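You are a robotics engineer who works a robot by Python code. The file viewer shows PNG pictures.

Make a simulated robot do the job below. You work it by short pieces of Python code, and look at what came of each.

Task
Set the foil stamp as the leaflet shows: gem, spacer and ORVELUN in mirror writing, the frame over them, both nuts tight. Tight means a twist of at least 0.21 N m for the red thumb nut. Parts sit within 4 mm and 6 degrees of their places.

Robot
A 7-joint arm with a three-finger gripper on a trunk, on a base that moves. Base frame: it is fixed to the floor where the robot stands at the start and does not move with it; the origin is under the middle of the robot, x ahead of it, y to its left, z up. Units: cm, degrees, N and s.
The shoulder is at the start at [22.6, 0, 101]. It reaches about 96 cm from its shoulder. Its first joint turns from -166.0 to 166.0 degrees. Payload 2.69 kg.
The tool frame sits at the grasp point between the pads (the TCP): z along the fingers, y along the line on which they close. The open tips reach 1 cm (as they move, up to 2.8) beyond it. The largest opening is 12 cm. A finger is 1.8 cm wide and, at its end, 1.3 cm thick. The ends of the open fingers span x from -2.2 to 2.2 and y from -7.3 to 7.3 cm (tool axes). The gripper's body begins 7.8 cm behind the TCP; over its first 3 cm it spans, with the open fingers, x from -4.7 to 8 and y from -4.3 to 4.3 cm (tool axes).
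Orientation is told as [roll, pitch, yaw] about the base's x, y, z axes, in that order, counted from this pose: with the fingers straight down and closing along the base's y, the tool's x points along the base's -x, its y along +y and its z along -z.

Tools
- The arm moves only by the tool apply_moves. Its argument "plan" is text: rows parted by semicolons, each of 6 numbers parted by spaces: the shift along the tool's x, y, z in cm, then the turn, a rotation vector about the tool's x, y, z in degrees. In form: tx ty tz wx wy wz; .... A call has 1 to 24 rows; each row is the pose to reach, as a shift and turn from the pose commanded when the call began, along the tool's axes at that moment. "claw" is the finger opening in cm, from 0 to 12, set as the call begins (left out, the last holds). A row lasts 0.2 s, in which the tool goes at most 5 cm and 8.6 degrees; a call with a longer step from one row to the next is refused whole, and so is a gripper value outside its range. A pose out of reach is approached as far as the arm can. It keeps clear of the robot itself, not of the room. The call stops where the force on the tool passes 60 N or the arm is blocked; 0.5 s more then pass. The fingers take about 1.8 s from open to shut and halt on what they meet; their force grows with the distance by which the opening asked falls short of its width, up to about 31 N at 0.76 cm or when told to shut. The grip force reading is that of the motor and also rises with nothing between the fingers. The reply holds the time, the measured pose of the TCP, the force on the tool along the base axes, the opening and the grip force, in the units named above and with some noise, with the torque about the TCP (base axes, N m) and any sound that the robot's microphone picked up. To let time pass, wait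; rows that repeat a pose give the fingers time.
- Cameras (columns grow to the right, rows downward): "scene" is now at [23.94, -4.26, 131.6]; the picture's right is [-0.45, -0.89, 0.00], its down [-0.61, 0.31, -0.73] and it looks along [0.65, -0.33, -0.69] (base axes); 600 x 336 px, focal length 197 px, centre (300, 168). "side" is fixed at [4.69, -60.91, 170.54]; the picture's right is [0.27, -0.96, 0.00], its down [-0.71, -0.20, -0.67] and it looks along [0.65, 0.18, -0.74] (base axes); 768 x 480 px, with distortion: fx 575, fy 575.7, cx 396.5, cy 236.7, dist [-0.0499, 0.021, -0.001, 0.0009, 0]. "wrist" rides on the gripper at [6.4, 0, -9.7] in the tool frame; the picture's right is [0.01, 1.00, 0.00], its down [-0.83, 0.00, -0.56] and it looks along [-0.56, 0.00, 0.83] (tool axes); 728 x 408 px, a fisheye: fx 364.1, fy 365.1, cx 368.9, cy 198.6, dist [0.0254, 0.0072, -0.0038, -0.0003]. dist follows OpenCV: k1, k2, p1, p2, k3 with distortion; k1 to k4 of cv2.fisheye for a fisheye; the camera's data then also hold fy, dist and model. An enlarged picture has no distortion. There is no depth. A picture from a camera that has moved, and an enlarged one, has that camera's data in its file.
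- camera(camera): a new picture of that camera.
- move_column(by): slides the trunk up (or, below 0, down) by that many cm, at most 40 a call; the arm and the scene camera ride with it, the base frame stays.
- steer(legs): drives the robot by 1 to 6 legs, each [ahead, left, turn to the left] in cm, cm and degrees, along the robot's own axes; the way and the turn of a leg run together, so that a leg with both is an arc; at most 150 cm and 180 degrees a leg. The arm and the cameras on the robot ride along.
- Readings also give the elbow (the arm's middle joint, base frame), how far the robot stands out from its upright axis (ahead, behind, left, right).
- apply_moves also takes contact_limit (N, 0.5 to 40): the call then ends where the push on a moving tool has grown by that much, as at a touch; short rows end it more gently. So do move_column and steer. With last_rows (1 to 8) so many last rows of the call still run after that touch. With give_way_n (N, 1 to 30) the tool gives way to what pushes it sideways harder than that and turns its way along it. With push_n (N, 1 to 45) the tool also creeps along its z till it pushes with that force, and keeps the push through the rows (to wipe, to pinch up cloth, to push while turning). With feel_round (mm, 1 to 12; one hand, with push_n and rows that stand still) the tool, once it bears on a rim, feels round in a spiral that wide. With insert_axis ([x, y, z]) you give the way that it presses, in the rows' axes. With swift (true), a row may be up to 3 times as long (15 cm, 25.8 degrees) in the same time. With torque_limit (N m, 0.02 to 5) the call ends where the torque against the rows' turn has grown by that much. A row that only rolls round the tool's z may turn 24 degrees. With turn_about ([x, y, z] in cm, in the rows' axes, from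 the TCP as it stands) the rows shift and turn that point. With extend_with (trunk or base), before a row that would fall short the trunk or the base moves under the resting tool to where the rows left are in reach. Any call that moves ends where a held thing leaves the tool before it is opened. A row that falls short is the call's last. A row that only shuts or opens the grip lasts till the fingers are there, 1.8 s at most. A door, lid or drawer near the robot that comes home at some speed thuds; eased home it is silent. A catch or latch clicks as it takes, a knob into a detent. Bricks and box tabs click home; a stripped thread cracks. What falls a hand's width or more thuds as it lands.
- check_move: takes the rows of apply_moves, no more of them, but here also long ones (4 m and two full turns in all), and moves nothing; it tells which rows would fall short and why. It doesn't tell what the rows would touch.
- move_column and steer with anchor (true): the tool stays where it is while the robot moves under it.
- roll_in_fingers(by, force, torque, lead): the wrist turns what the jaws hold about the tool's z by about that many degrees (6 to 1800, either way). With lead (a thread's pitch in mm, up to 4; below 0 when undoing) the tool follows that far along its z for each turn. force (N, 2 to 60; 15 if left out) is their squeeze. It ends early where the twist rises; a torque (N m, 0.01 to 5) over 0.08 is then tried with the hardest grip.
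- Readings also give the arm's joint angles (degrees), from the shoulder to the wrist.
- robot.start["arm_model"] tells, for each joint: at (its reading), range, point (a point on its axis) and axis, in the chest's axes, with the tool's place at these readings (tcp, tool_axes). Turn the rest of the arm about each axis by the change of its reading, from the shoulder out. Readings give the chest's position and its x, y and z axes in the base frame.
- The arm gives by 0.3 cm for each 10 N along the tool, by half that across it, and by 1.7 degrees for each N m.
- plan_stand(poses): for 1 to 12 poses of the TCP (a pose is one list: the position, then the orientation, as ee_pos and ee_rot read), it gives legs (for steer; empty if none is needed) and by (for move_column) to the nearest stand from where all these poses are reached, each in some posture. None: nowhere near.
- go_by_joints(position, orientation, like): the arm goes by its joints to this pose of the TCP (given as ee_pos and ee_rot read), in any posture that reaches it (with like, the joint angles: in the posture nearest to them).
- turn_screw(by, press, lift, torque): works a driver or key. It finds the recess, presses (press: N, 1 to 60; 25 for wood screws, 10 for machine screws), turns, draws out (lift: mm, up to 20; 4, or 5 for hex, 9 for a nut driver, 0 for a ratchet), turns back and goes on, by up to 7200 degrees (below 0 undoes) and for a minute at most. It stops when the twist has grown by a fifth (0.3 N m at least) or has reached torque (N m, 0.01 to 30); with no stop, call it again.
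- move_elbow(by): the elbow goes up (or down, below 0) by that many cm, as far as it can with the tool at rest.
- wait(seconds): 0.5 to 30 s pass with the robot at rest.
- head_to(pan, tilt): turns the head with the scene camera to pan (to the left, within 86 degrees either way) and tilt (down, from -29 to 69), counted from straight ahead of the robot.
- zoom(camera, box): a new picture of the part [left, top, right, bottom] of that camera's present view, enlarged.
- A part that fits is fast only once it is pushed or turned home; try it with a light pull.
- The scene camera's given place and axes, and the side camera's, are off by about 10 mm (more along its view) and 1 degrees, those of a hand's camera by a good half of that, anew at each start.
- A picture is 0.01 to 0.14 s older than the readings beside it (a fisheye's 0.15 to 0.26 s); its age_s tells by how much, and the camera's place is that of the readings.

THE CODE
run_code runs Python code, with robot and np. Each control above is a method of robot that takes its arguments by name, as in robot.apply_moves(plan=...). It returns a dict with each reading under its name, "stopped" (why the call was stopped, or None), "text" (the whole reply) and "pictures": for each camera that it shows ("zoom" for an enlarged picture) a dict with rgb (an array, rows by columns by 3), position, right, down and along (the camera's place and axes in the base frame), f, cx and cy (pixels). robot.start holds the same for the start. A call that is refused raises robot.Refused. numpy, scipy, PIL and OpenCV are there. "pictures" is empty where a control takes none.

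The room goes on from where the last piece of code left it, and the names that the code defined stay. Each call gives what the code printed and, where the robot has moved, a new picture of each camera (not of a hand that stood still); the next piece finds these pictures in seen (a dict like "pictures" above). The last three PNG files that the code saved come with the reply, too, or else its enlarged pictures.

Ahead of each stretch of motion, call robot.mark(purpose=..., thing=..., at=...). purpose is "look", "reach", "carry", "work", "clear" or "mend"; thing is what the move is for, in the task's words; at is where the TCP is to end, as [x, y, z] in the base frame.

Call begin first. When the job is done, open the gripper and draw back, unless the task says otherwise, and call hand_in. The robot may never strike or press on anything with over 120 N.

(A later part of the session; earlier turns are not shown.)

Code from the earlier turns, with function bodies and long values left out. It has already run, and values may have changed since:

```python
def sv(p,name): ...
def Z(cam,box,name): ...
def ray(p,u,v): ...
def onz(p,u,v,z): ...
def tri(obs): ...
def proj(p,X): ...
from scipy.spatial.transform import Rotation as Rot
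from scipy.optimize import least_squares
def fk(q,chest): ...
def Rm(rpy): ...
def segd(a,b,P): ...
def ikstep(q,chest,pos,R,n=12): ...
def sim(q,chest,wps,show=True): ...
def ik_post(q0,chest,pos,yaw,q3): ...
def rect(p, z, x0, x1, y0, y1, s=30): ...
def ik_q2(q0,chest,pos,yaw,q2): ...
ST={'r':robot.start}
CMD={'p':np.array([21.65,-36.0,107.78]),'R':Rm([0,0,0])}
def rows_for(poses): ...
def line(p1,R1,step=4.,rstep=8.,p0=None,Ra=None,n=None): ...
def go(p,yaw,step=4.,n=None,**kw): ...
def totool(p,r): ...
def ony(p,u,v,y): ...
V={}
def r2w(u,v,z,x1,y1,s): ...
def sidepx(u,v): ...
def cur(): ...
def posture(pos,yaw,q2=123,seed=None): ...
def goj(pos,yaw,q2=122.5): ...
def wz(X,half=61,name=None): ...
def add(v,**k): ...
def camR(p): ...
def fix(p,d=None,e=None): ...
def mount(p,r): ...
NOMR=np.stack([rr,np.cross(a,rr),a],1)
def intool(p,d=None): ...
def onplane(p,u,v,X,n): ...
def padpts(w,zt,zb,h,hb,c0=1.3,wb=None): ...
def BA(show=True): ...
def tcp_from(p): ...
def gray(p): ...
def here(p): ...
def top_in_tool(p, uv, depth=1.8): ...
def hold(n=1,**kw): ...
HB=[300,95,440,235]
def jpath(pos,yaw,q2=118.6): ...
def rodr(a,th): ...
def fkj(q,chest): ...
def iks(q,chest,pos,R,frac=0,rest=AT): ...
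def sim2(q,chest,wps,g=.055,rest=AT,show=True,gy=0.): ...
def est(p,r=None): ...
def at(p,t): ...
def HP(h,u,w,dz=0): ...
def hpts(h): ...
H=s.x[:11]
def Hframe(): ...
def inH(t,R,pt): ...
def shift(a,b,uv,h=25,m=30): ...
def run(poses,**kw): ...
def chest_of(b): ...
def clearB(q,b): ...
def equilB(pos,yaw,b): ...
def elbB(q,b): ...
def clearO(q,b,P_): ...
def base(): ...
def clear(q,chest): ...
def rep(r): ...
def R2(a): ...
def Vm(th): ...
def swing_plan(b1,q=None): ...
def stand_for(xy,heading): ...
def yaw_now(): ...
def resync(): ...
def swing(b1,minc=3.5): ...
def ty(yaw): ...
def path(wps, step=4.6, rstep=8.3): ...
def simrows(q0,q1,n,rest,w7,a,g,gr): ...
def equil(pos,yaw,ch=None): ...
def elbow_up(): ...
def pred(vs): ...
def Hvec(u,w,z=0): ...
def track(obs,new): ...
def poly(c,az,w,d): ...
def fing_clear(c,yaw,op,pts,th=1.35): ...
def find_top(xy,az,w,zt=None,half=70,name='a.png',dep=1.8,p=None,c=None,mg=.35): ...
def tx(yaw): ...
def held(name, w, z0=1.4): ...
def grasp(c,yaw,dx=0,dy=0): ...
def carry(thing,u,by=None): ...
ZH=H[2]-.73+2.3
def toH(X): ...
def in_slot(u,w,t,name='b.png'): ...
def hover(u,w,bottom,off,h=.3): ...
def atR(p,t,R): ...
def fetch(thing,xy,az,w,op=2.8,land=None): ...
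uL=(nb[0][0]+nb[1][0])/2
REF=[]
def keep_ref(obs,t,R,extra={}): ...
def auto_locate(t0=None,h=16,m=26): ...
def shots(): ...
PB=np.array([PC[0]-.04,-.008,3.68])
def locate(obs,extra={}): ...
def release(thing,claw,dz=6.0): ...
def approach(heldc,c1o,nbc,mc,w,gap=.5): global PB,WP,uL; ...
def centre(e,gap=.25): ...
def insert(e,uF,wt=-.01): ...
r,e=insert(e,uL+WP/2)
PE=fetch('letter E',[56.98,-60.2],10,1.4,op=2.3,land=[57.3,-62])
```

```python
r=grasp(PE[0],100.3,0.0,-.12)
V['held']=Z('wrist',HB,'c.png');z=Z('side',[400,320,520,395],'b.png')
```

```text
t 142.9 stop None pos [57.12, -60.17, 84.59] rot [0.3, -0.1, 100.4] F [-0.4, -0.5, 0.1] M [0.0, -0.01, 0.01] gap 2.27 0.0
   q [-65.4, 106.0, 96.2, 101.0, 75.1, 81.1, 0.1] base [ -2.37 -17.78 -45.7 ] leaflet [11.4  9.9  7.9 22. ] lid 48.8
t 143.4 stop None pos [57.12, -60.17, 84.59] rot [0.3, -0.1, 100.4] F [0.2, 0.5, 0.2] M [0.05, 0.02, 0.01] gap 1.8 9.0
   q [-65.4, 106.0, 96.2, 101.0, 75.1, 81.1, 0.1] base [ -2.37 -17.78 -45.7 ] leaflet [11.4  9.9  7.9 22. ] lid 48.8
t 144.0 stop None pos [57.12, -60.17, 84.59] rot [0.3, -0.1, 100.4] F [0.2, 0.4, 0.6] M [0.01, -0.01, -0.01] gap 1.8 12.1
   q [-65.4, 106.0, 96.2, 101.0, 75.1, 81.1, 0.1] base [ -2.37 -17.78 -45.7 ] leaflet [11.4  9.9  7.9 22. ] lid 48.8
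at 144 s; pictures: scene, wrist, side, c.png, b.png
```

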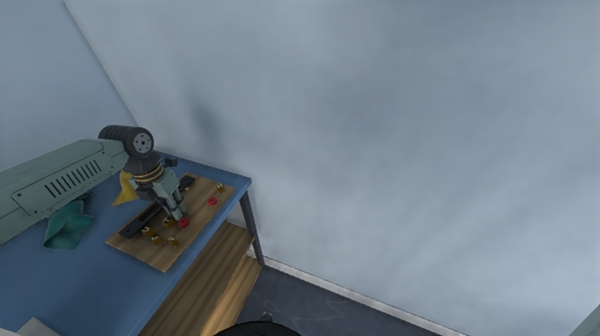

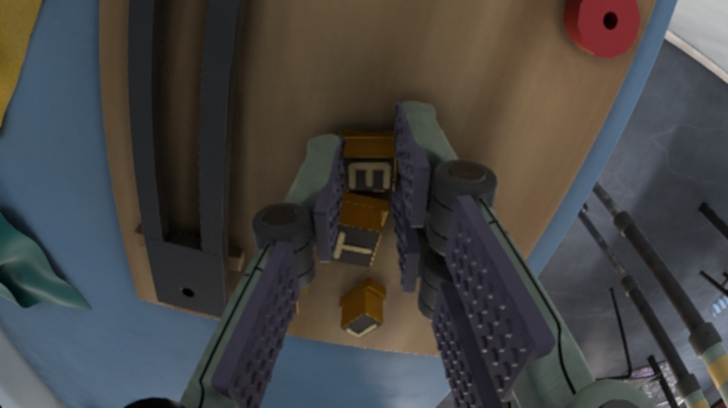

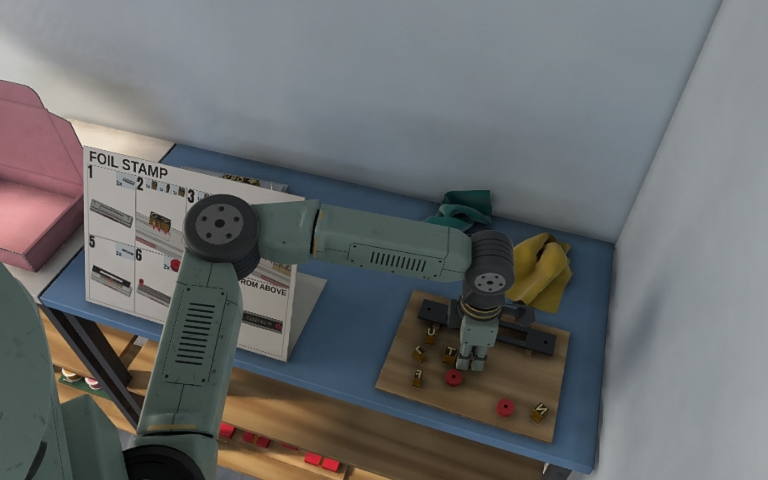

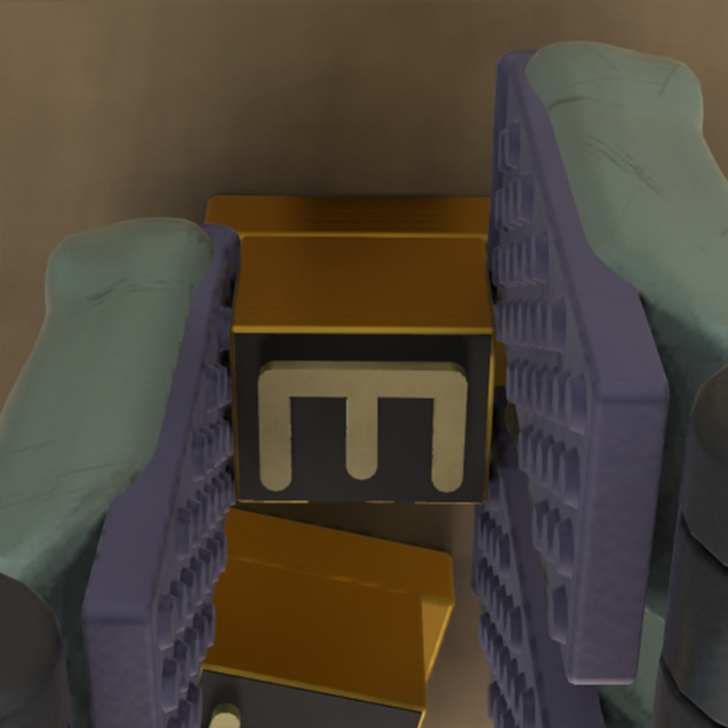

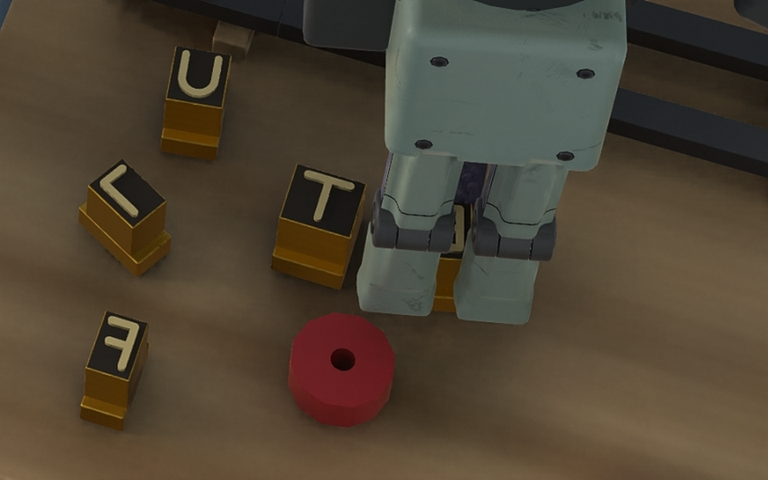

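```python
r=carry('letter E',2.4,by=-0.5)
```

```text
carry point [ 57.098 -61.845]
t 145.9 stop None pos [57.21, -61.76, 91.66] rot [0.0, 0.0, 52.8] F [0.2, -0.5, -0.7] M [0.0, -0.01, 0.01] gap 1.8 11.6
   q [-63.3, 106.6, 87.4, 96.4, 73.1, 90.7, 47.8] base [ -2.37 -17.78 -45.7 ] leaflet [11.7 10.2  9.8 23.6] lid 50.1
t 147.1 stop None pos [57.24, -61.78, 91.68] rot [0.0, 0.0, 52.8] F [-0.6, 0.1, -0.5] M [-0.03, 0.02, -0.04] gap 1.8 12.3
   q [-61.6, 123.5, 103.4, 96.3, 56.9, 75.5, 54.9] base [ -2.37 -17.77 -45.7 ] leaflet [19.3 17.8 16.2 23.5] lid 55.6
leg [ 4.846 22.053] 38.7 clr [12.415 11.028  6.171  4.911] tcp [[57.1, -61.8], [66.2, -50.8], [73.6, -38.6], [79.4, -25.6], [83.4, -11.8], [85.5, 2.3]]
steer None
t 150.3 stop None pos [86.0, 1.02, 91.66] rot [0.1, 0.0, 90.4] F [-0.1, 0.3, -0.3] M [-0.02, 0.03, -0.04] gap 1.8 11.9
   q [-61.6, 123.4, 103.3, 96.2, 57.0, 75.6, 54.9] base [12.1   0.01 -8.5 ] leaflet [12.3 12.   8.8 13.5] lid 13.4
c1 {'sLb': (326, 494), 'sLf': (411, 493), 'jLb': (295, 494), 'jLf': (442, 493), 'eLb': (305, 624), 'eLf': (435, 622), 'tL': (371, 638), 'fLb': (327, 481), 'fLf': (410, 480)}
at 150 s; pictures: scene, wrist, side, a.png
```

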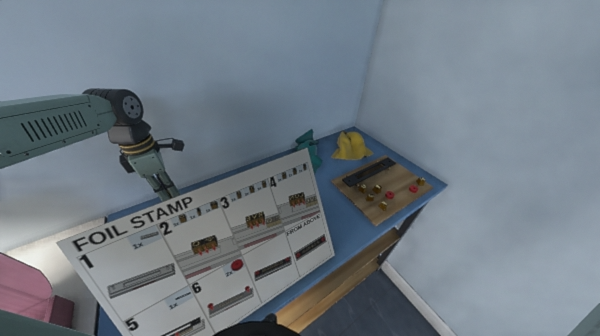

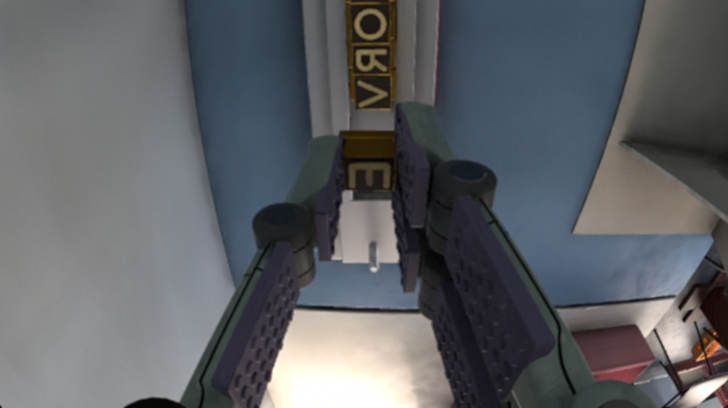

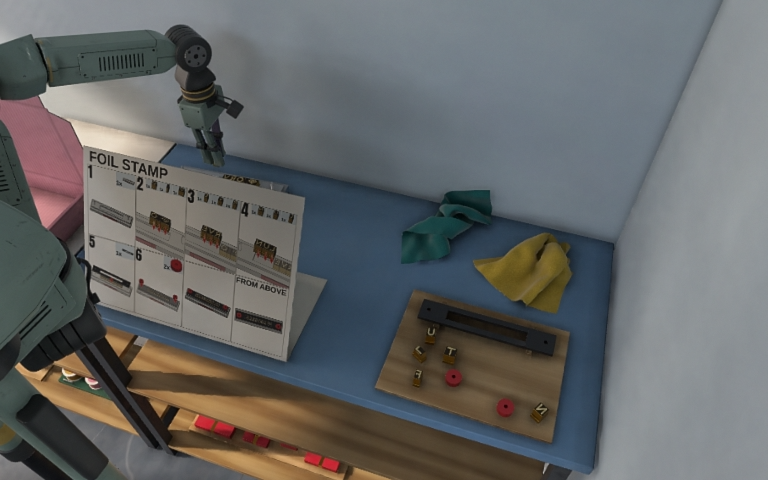

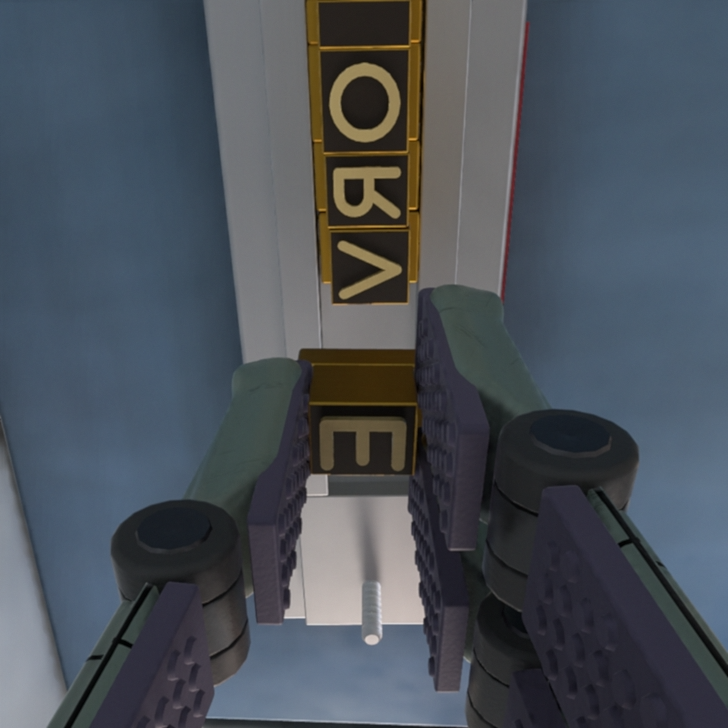

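```python
e=approach([(231,329),(495,331),(487,503),(237,502)],dict(sLb=(328,495),eLb=(306,625),tL=(372,639)),[(332,304),(408,303)],[(328,227),(408,226)],1.4,gap=.6)
if abs(e[1])<.5 and .05<e[2]<.6:e=centre(e,gap=.33)
if abs(e[1])<.1 and e[0]-WP/2-uL>.24:r,e=insert(e,uL+WP/2-.06)
```

```text
centre [-0.051 -0.007  1.399] width 1.3898103295118853 ang -0.16663923725393198 -0.22235331051514354
PB [-0.016 -0.008  3.629]
TCP-cmd [ 0.042 -0.013 -0.026] rot [-0.018  0.005  0.006] res [0.2 0.5 0.3]
[array([0.908, 0.849, 1.57 ]), array([ 0.911, -0.915,  1.57 ])]
t 151.2 stop None pos [85.81, 1.95, 86.83] rot [0.1, 0.0, 91.3] F [-0.1, -0.2, -0.3] M [0.02, 0.04, 0.0] gap 1.8 12.2
   q [-63.4, 113.1, 100.0, 98.7, 68.0, 77.5, 49.5] base [12.1   0.01 -8.5 ] leaflet [ 9.7  9.   4.4 13.3] lid 8.3
t 151.7 stop None pos [85.8, 1.97, 86.81] rot [0.1, 0.0, 91.3] F [0.3, -0.7, 0.0] M [-0.01, 0.02, -0.03] gap 1.8 12.7
   q [-63.5, 113.1, 100.0, 98.7, 68.0, 77.5, 49.5] base [12.1   0.01 -8.5 ] leaflet [ 9.7  9.1  4.4 13.3] lid 8.2
h1 {}
h2 {'sLb': (262, 229), 'sLf': (432, 229), 'jLb': (199, 228), 'jLf': (494, 229), 'eLb': (221, 463), 'eLf': (475, 464), 'tL': (346, 520), 'fLb': (265, 198), 'fLf': (430, 198)}
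{'h2': ['sLb', 'eLb', 'eLf', 'tL']}
TCP-cmd [ 0.135 -0.165 -0.143] rot [-0.02  -0.028  0.067] res [0.6 0.3 0.2 0.2]
[ 2.048 -0.082  0.263]
t 152.9 stop None pos [85.75, 1.76, 86.69] rot [0.1, 0.0, 91.3] F [-0.3, -0.7, -0.1] M [0.03, 0.01, -0.01] gap 1.8 11.7
   q [-63.5, 111.7, 98.8, 98.6, 69.4, 78.8, 48.8] base [12.1   0.01 -8.5 ] leaflet [ 9.4  8.7  4.1 13.3] lid 7.8
t 153.4 stop None pos [85.75, 1.76, 86.7] rot [0.1, 0.0, 91.3] F [0.0, -0.2, 0.1] M [-0.02, -0.03, -0.03] gap 1.8 11.6
   q [-63.5, 111.7, 98.7, 98.6, 69.4, 78.8, 48.8] base [12.1   0.01 -8.5 ] leaflet [ 9.4  8.7  4.1 13.3] lid 7.8
{'h2': ['sLb', 'eLb', 'eLf', 'tL']}
TCP-cmd [ 0.104 -0.181 -0.148] rot [-0.044 -0.022  0.087] res [0.7 0.3 0.4 0.1]
[ 1.93  -0.05   0.215] gap 0.32004532520562146
t 154.9 stop stopped in row 3: the force on the tool changed by as much as was asked; the commanded pose now lies on the row's line, as far along as the tool got pos [85.72, 1.77, 85.95] rot [0.1, 0.0, 91.3] F [-0.6, 1.6, -1.1] M [0.04, -0.02, 0.0] gap 1.8 12.3
   q [-63.7, 108.2, 96.8, 98.8, 72.8, 81.0, 47.5] base [12.1   0.01 -8.5 ] leaflet [ 8.7  8.   3.2 13.4] lid 6.5
t 155.4 stop None pos [85.71, 1.76, 85.98] rot [-0.1, -0.2, 91.3] F [2.2, 2.1, -1.3] M [0.04, -0.04, 0.0] gap 1.8 12.0
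   q [-63.7, 108.3, 96.7, 99.0, 72.8, 81.0, 47.4] base [12.1   0.01 -8.5 ] leaflet [ 8.7  8.   3.2 13.3] lid 6.6
{'h2': ['sLb', 'eLb', 'eLf', 'tL']}
TCP-cmd [ 0.073 -0.093 -0.086] rot [0.004 0.017 0.032] res [0.2 0.2 0.3 0.3]
piece [ 1.818 -0.032 -0.606] gap 0.20856047534059496
at 155 s; pictures: scene, wrist, side, a.png, b.png
```

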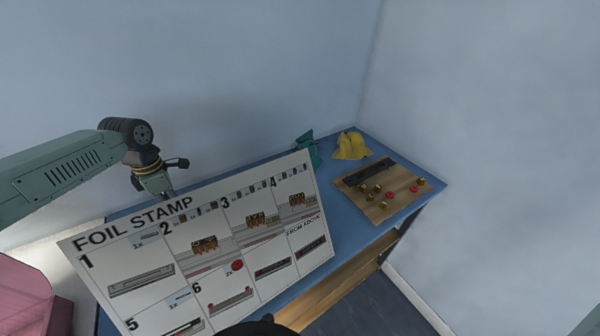

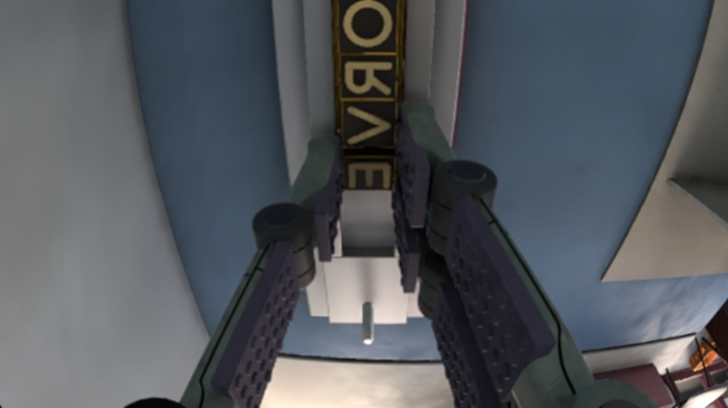

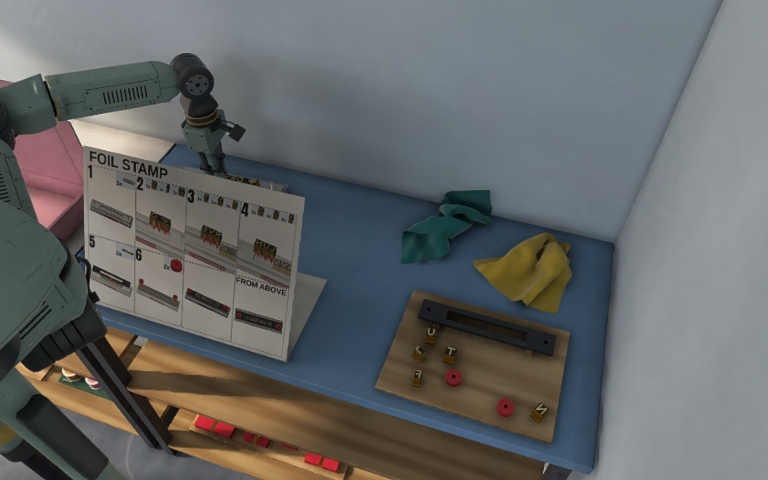

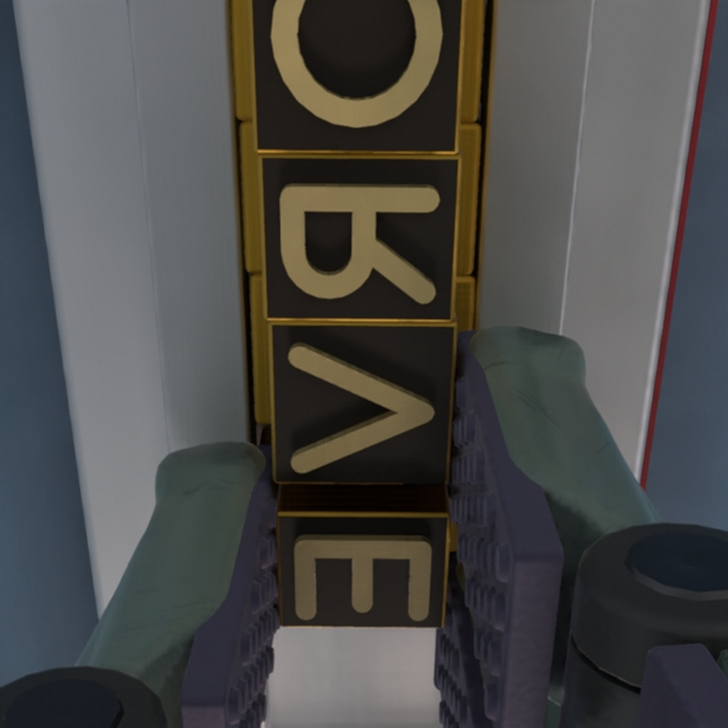

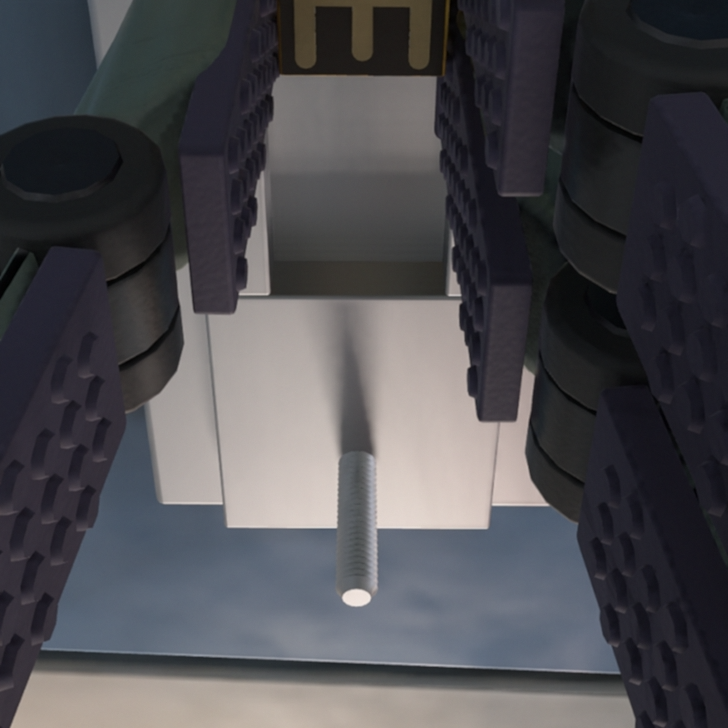

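```python
r=run([(CMD['p']+Hvec(.05,.02,-.15),CMD['R'])],contact_limit=3.5)
r=release('letter E',2.7)
PL=fetch('letter L',[55.75,-51.7],-122.5,1.3,op=2.7,land=[57.6,-61])
```

```text
t 156.1 stop None pos [85.71, 1.77, 85.9] rot [0.2, 0.0, 91.4] F [-0.1, -0.2, -1.0] M [-0.02, -0.01, 0.01] gap 1.8 11.9
   q [-63.7, 108.2, 96.8, 98.9, 72.8, 80.9, 47.5] base [12.1   0.01 -8.5 ] leaflet [ 8.7  8.   3.2 13.3] lid 6.5
t 157.5 stop None pos [85.89, 1.7, 91.78] rot [0.2, 0.0, 91.4] F [0.2, -0.4, 0.1] M [-0.01, 0.02, 0.0] gap 2.68 0.0
   q [-64.3, 109.1, 89.3, 96.4, 70.9, 88.7, 48.2] base [12.1   0.01 -8.5 ] leaflet [ 9.3  8.6  5.3 13.3] lid 8.0
t 158.7 stop None pos [85.88, 1.7, 91.79] rot [0.1, 0.0, 91.4] F [-0.2, -0.1, 0.0] M [0.0, 0.0, 0.03] gap 2.68 0.0
   q [-62.5, 123.9, 103.3, 96.4, 56.5, 75.4, 54.8] base [12.1   0.01 -8.5 ] leaflet [12.8 12.5  9.  13.3] lid 13.4
[ -2.727 -18.653 -45.   ] [10.962  9.462  5.622 13.831]
leg [ -4.923 -23.739] -36.5 clr [12.337 11.055  6.388  4.959] tcp [[85.8, 1.9], [83.5, -12.0], [79.4, -25.4], [73.7, -38.1], [66.4, -50.1], [57.6, -61.0]]
steer None
t 161.7 stop None pos [57.85, -61.26, 91.88] rot [0.1, 0.0, 54.9] F [0.0, 0.1, -0.3] M [-0.01, 0.02, 0.0] gap 2.68 0.1
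   q [-62.5, 123.8, 103.3, 96.4, 56.6, 75.5, 54.8] base [ -2.73 -18.78 -44.9 ] leaflet [19.7 18.2 16.3 23. ] lid 55.8
t 165.2 stop None pos [55.95, -51.76, 86.38] rot [0.1, -0.1, -32.2] F [-0.8, -0.2, -0.2] M [-0.01, 0.02, 0.02] gap 2.68 0.0
   q [-80.0, 100.8, 87.1, 111.5, 79.1, 88.7, 135.6] base [ -2.73 -18.78 -44.9 ] leaflet [13.  11.5  7.2 13.5] lid 43.1
t 165.7 stop None pos [55.95, -51.76, 86.37] rot [0.1, -0.1, -32.2] F [0.4, -0.4, -0.2] M [-0.02, 0.02, 0.02] gap 2.68 0.1
   q [-80.0, 100.8, 87.1, 111.5, 79.1, 88.7, 135.6] base [ -2.73 -18.78 -44.9 ] leaflet [13.  11.5  7.2 13.5] lid 43.1
top [ 55.729 -51.617] az -122.5 w 1.21 d 1.72
at 166 s; pictures: scene, wrist, side, c.png, a.png, b.png
```

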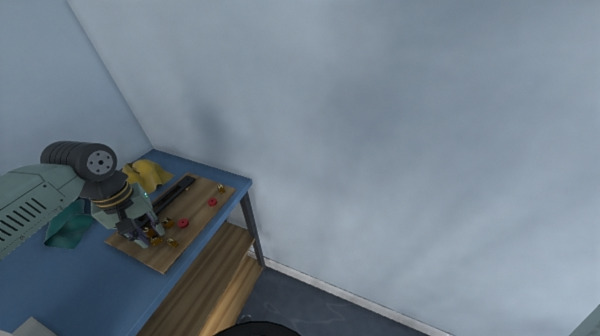

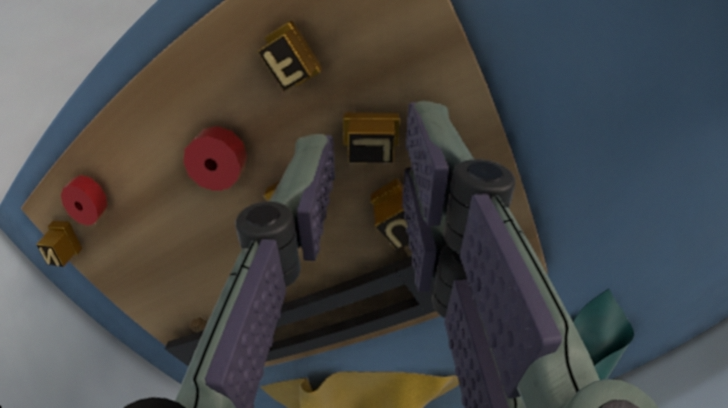

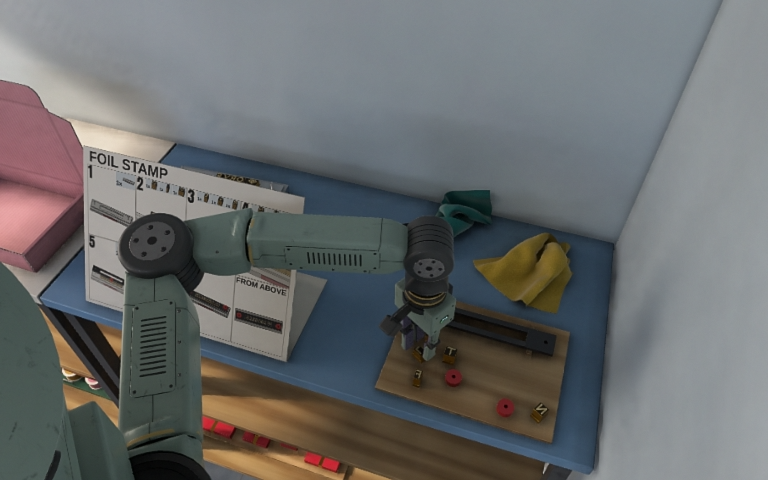

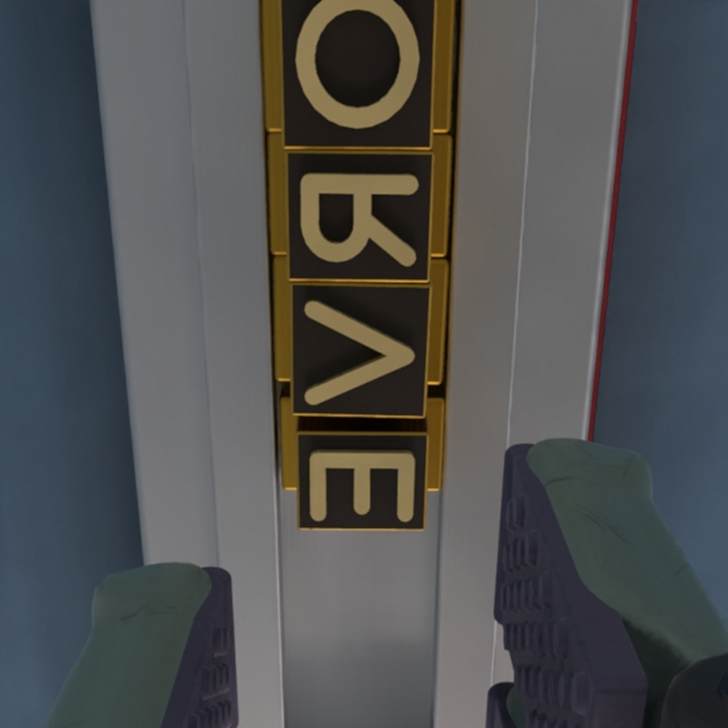

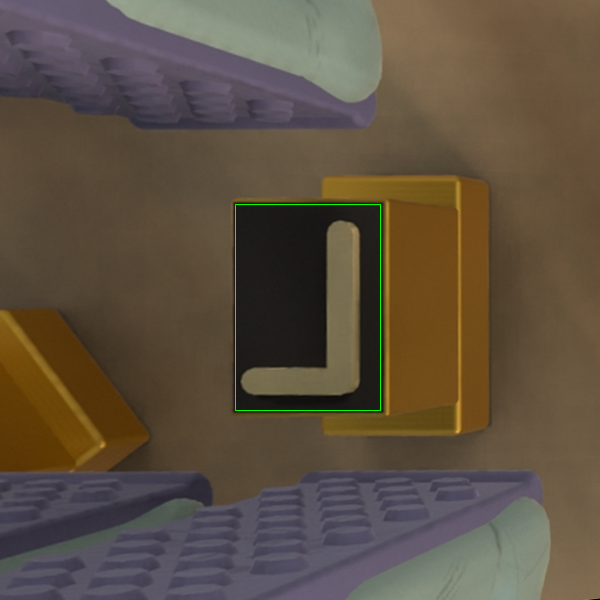

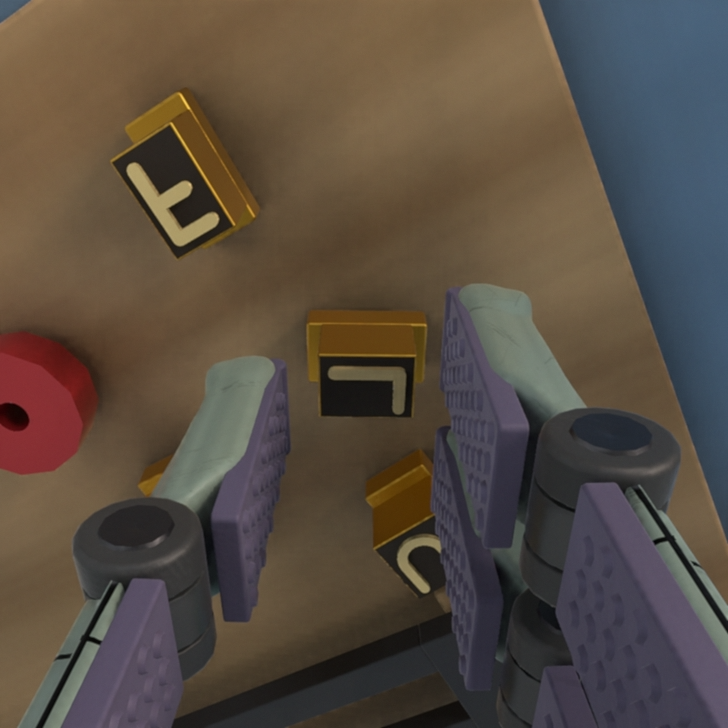

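```python
r=grasp(PL[0],-32.5,0,0)
V['held']=Z('wrist',HB,'c.png')
if 1.7<r['finger_gap']<1.9:r=carry('letter L',4.0,by=-0.5)
```

```text
t 166.9 stop None pos [55.81, -51.57, 84.58] rot [0.1, -0.1, -32.2] F [-0.5, -0.3, 0.6] M [-0.02, 0.01, 0.0] gap 2.68 0.0
   q [-80.3, 99.5, 89.0, 112.4, 80.9, 87.4, 135.3] base [ -2.73 -18.78 -44.9 ] leaflet [12.6 11.1  6.5 13.3] lid 42.7
t 167.4 stop None pos [55.82, -51.56, 84.58] rot [0.1, -0.1, -32.2] F [-0.4, 0.3, 0.3] M [0.02, 0.01, 0.02] gap 1.81 9.3
   q [-80.3, 99.5, 89.0, 112.3, 80.9, 87.4, 135.4] base [ -2.73 -18.78 -44.9 ] leaflet [12.6 11.1  6.5 13.3] lid 42.7
t 168.0 stop None pos [55.82, -51.56, 84.58] rot [0.1, -0.1, -32.2] F [0.1, -0.1, -1.0] M [0.03, 0.01, 0.01] gap 1.81 11.9
   q [-80.3, 99.5, 89.0, 112.4, 80.9, 87.4, 135.4] base [ -2.73 -18.78 -44.9 ] leaflet [12.6 11.1  6.5 13.3] lid 42.7
carry point [ 58.297 -60.723]
t 171.0 stop None pos [58.33, -60.76, 91.56] rot [0.0, 0.1, 53.8] F [0.1, 0.9, -1.6] M [0.0, 0.01, -0.01] gap 1.81 12.2
   q [-64.8, 108.4, 89.0, 95.9, 71.7, 89.1, 50.2] base [ -2.73 -18.78 -44.9 ] leaflet [12.8 11.3 10.  22.4] lid 50.2
t 172.1 stop None pos [58.52, -60.78, 91.59] rot [-0.1, -0.1, 53.8] F [0.1, 0.0, -0.1] M [-0.03, 0.01, 0.05] gap 1.81 12.4
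   q [-63.0, 123.7, 104.0, 96.0, 56.7, 75.0, 57.1] base [ -2.73 -18.78 -44.9 ] leaflet [19.7 18.2 15.8 22.4] lid 55.6
leg [ 4.885 23.082] 37.9 clr [12.845 11.436  6.075  4.851] tcp [[58.3, -60.7], [67.1, -49.5], [74.3, -37.2], [79.8, -24.0], [83.5, -10.2], [85.4, 3.9]]
steer None
t 175.2 stop None pos [85.77, 2.84, 91.56] rot [-0.1, 0.0, 90.8] F [-0.4, 0.4, 0.2] M [0.03, 0.01, 0.01] gap 1.81 12.0
   q [-63.0, 123.7, 103.9, 96.0, 56.7, 75.0, 57.1] base [12.01 -0.73 -7.9 ] leaflet [13.  12.6  8.7 13.4] lid 13.1
c1 {'sLb': (316, 441), 'sLf': (405, 441), 'jLb': (283, 441), 'jLf': (438, 441), 'eLb': (293, 582), 'eLf': (429, 582), 'tL': (361, 592), 'fLb': (317, 428), 'fLf': (404, 428)}
at 175 s; pictures: scene, wrist, side, c.png, a.png
```

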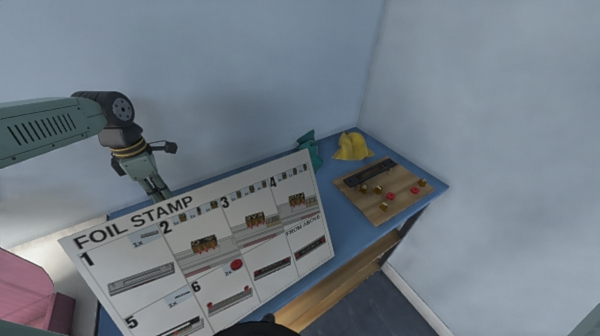

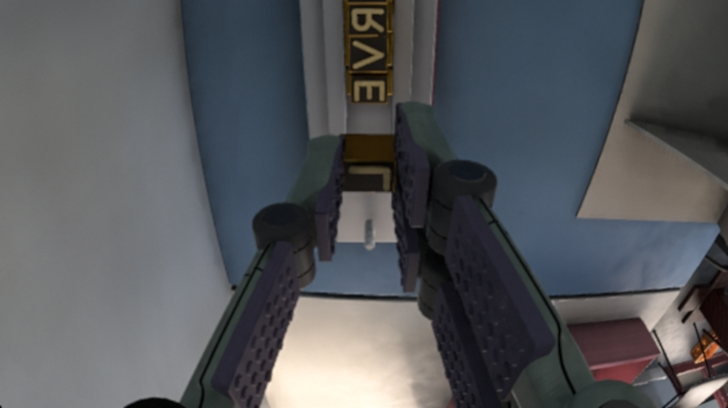

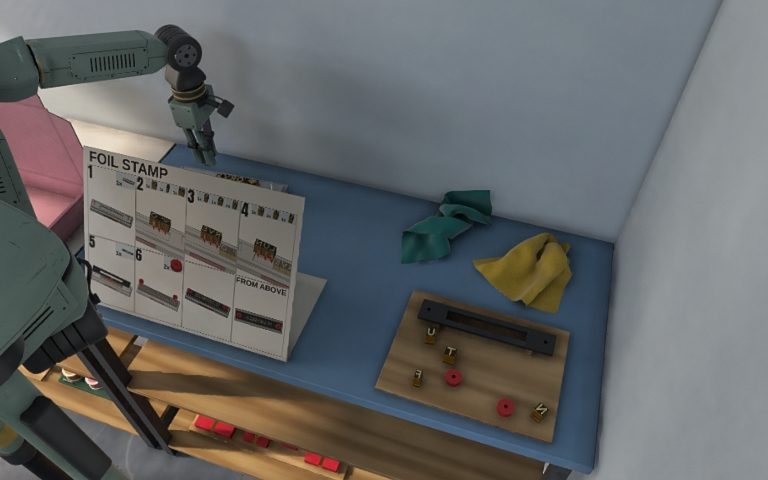

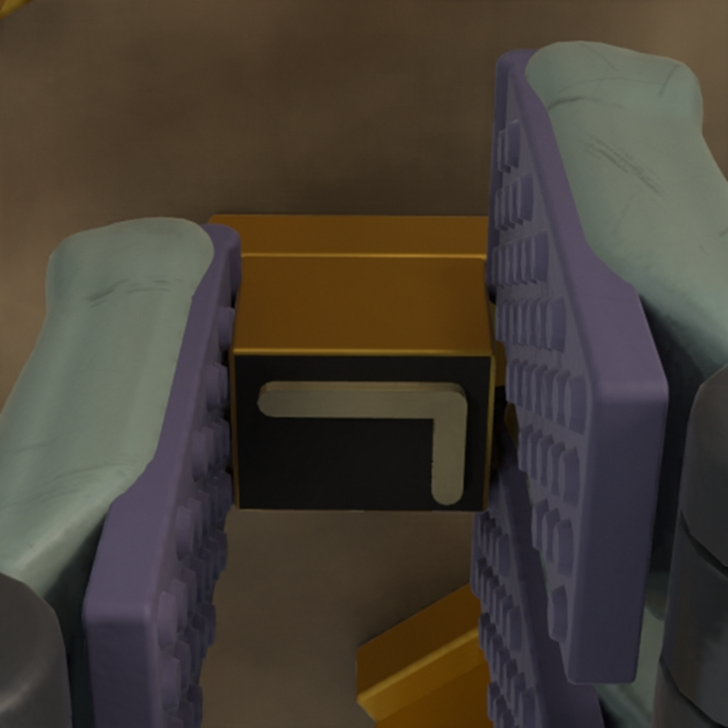

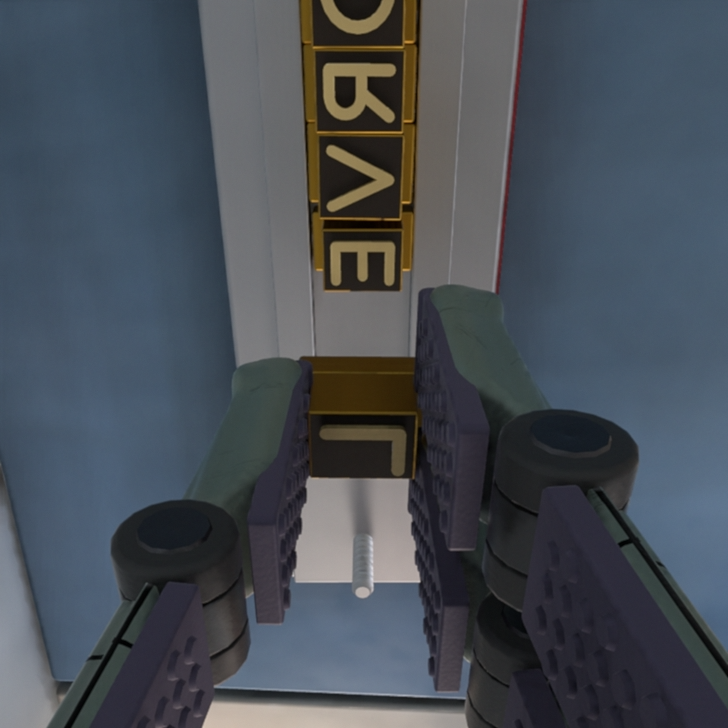

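```python
e=approach([(229,350),(495,353),(488,511),(235,509)],dict(eLb=(295,583),tL=(362,593)),[(324,291),(401,292)],[(316,131),(403,133)],1.3,gap=.72)
if abs(e[1])<.5 and .05<e[2]<.6:e=centre(e,gap=.47)
```

```text
centre [-0.07  -0.011  1.236] width 1.270931652866888 ang 0.08571760362981579 -0.34161728431037636
PB [-0.087 -0.008  3.548]
TCP-cmd [ 0.043 -0.031  0.008] rot [-0.011 -0.005 -0.013] res [0.3 0.3]
[array([2.421, 0.845, 1.57 ]), array([ 2.45 , -0.922,  1.57 ])]
t 176.5 stop None pos [85.85, 3.65, 86.65] rot [-0.2, 0.0, 91.3] F [-0.6, 0.7, -0.2] M [0.02, 0.03, -0.04] gap 1.81 12.0
   q [-64.2, 113.5, 100.8, 97.6, 67.6, 77.0, 52.3] base [12.01 -0.72 -7.9 ] leaflet [10.2  9.5  4.5 13.4] lid 8.1
t 177.0 stop None pos [85.85, 3.65, 86.65] rot [-0.2, 0.0, 91.3] F [-0.5, -0.3, -0.1] M [-0.03, 0.02, 0.02] gap 1.81 12.3
   q [-64.2, 113.5, 100.8, 97.6, 67.6, 77.0, 52.3] base [12.01 -0.72 -7.9 ] leaflet [10.2  9.5  4.5 13.4] lid 8.1
h1 {'sLb': (258, 700), 'sLf': (437, 701), 'jLb': (193, 699), 'jLf': (502, 701), 'fLb': (262, 670), 'fLf': (434, 672)}
h2 {'sLb': (257, 149), 'sLf': (437, 150), 'jLb': (192, 148), 'jLf': (503, 150), 'eLb': (215, 406), 'eLf': (481, 408), 'tL': (345, 457), 'fLb': (261, 119), 'fLf': (435, 120)}
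{'h2': ['eLb', 'eLf', 'tL']}
TCP-cmd [ 0.245 -0.992  0.709] rot [0.163 0.429 0.322] res [1.5 6.8 6.8]
[ 2.836 -0.005  1.081]
at 177 s; pictures: scene, wrist, side, a.png, b.png
```

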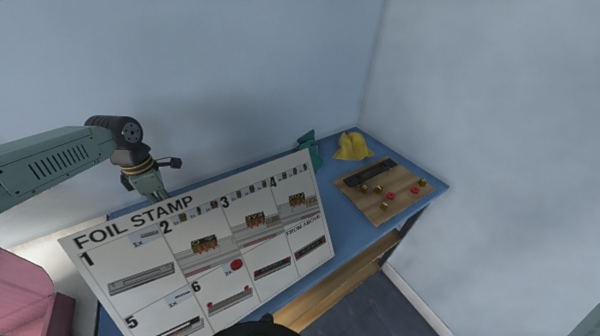

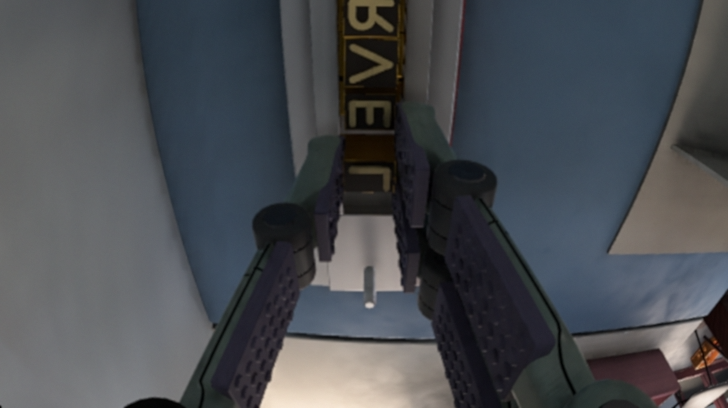

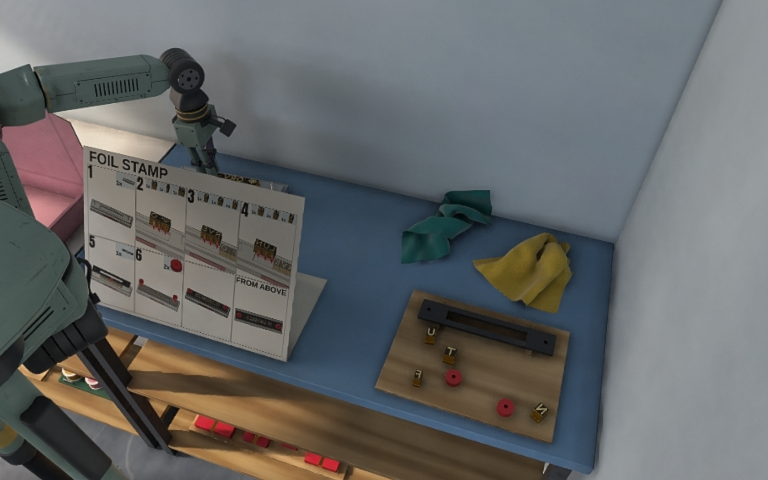

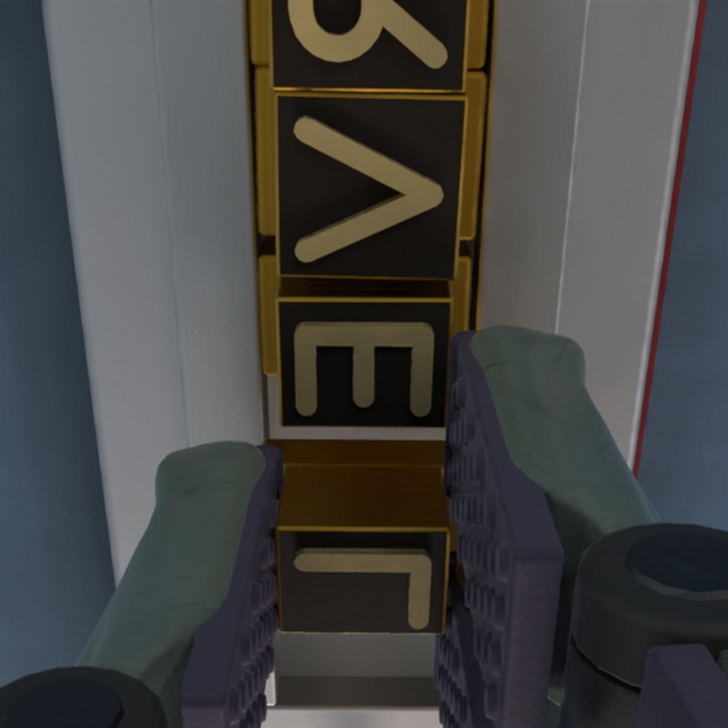

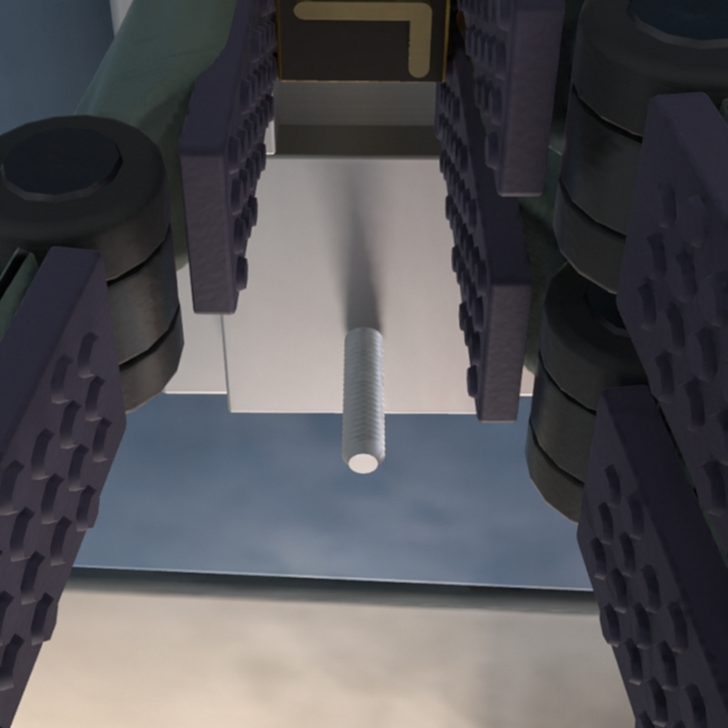

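```python
def locate(obs,extra={},lines=[]):
    P_=dict(hpts(H),**extra);p0=V[list(obs)[0]];R_=camR(p0)@NOMR.T
    cam=lambda p,x:atR(p,x[:3],Rot.from_rotvec(np.radians(x[3:])).as_matrix()@R_)
    L=[(v,k,uv) for v,o in obs.items() for k,uv in o.items()]
    while True:
        def f(x): return np.r_[np.concatenate([proj(cam(V[v],x),P_[k])[0]-uv for v,k,uv in L]),[(toH(onz(cam(V[v],x),*uv,H[2]))[1]-w)*60 for v,uv,w in lines],(x[:3]-CMD['p'])/.2,x[3:]/.1]
        s=least_squares(f,np.r_[CMD['p'],0,0,0]);x=s.x;rs=np.linalg.norm(s.fun[:2*len(L)].reshape(-1,2),axis=1)
        if rs.max()<3.2 or len(L)<5:break
        print('drop',L.pop(int(rs.argmax()))[1],end=' ')
    print('TCP-cmd',x[:3]-CMD['p'],'rot',x[3:],'res',rs.round(1),s.fun[2*len(L):-6].round(1))
    return x[:3],Rot.from_rotvec(np.radians(x[3:])).as_matrix()@R_
def LN(sb,sf,bb,bf,v='h1'): return [(v,uv,w) for l,w in((sb,H[5]),(sf,-H[5]),(bb,H[6]),(bf,-H[6])) for uv in l]
o2=dict(sLb=(275,155),eLb=(230,412),tL=(363,463))
t,R=locate({'h2':o2},lines=LN([(249,3),(256,250)],[(494,3),(481,280)],[(151,3),(175,280)],[(587,3),(560,290)]))
e=inH(t,R,PB);print(e,'gap',e[0]-WP/2-uL);ST['off']=t-CMD['p']
c=atR(V['h1'],t,R);print([toH(onz(c,*uv,ZH)) for uv in[(281,427),(445,428),(278,276),(456,279),(273,90),(466,91)]])
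keep_ref({'h2':o2,'h1':dict(a=(273,90),b=(466,91),c=(436,58))},t,R,dict(a=[0,0,ZH],b=[0,0,ZH],c=[0,0,ZH+.15]))
```

```text
TCP-cmd [ 0.247 -0.055 -0.06 ] rot [ 0.007  0.001 -0.037] res [0.2 0.3 0.2] [-2.2 -0.   0.9 -1.2  1.6  0.5  0.3  0. ]
[3.763 0.047 0.311] gap 0.6773280309138299
[array([2.455, 0.928, 1.57 ]), array([ 2.456, -0.83 ,  1.57 ]), array([0.848, 0.906, 1.57 ]), array([ 0.869, -0.872,  1.57 ]), array([-0.85 ,  0.895,  1.57 ]), array([-0.85 , -0.881,  1.57 ])]
at 177 s; pictures: none, as the robot has not moved
```

```python
uL=2.455
r,e=insert(e,3.17,wt=0)
```

```text
t 178.8 stop stopped in row 3: the force on the tool changed by as much as was asked; the commanded pose now lies on the row's line, as far along as the tool got pos [85.7, 3.11, 85.64] rot [-0.4, -0.1, 91.3] F [0.3, 0.0, -1.4] M [0.05, -0.03, 0.03] gap 1.81 11.8
   q [-64.3, 109.9, 98.8, 98.5, 71.5, 78.8, 49.9] base [12.01 -0.72 -7.9 ] leaflet [ 9.4  8.6  3.4 13.3] lid 6.9
t 179.3 stop None pos [85.7, 3.11, 85.64] rot [-0.4, -0.1, 91.3] F [1.3, 1.1, -1.6] M [0.01, -0.03, 0.03] gap 1.81 11.6
   q [-64.3, 109.9, 98.8, 98.5, 71.5, 78.8, 49.9] base [12.01 -0.72 -7.9 ] leaflet [ 9.4  8.6  3.4 13.3] lid 6.9
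{'h2': ['eLb', 'tL'], 'h1': ['a', 'b', 'c']}
TCP-cmd [ 0.194  0.002 -0.023] rot [-0.007 -0.005 -0.045] res [0.2 0.2 0.1 0.2 0.2] []
piece [ 3.286 -0.038 -0.697] gap 0.18106627332956649
at 179 s; pictures: scene, wrist, side, a.png, b.png
```

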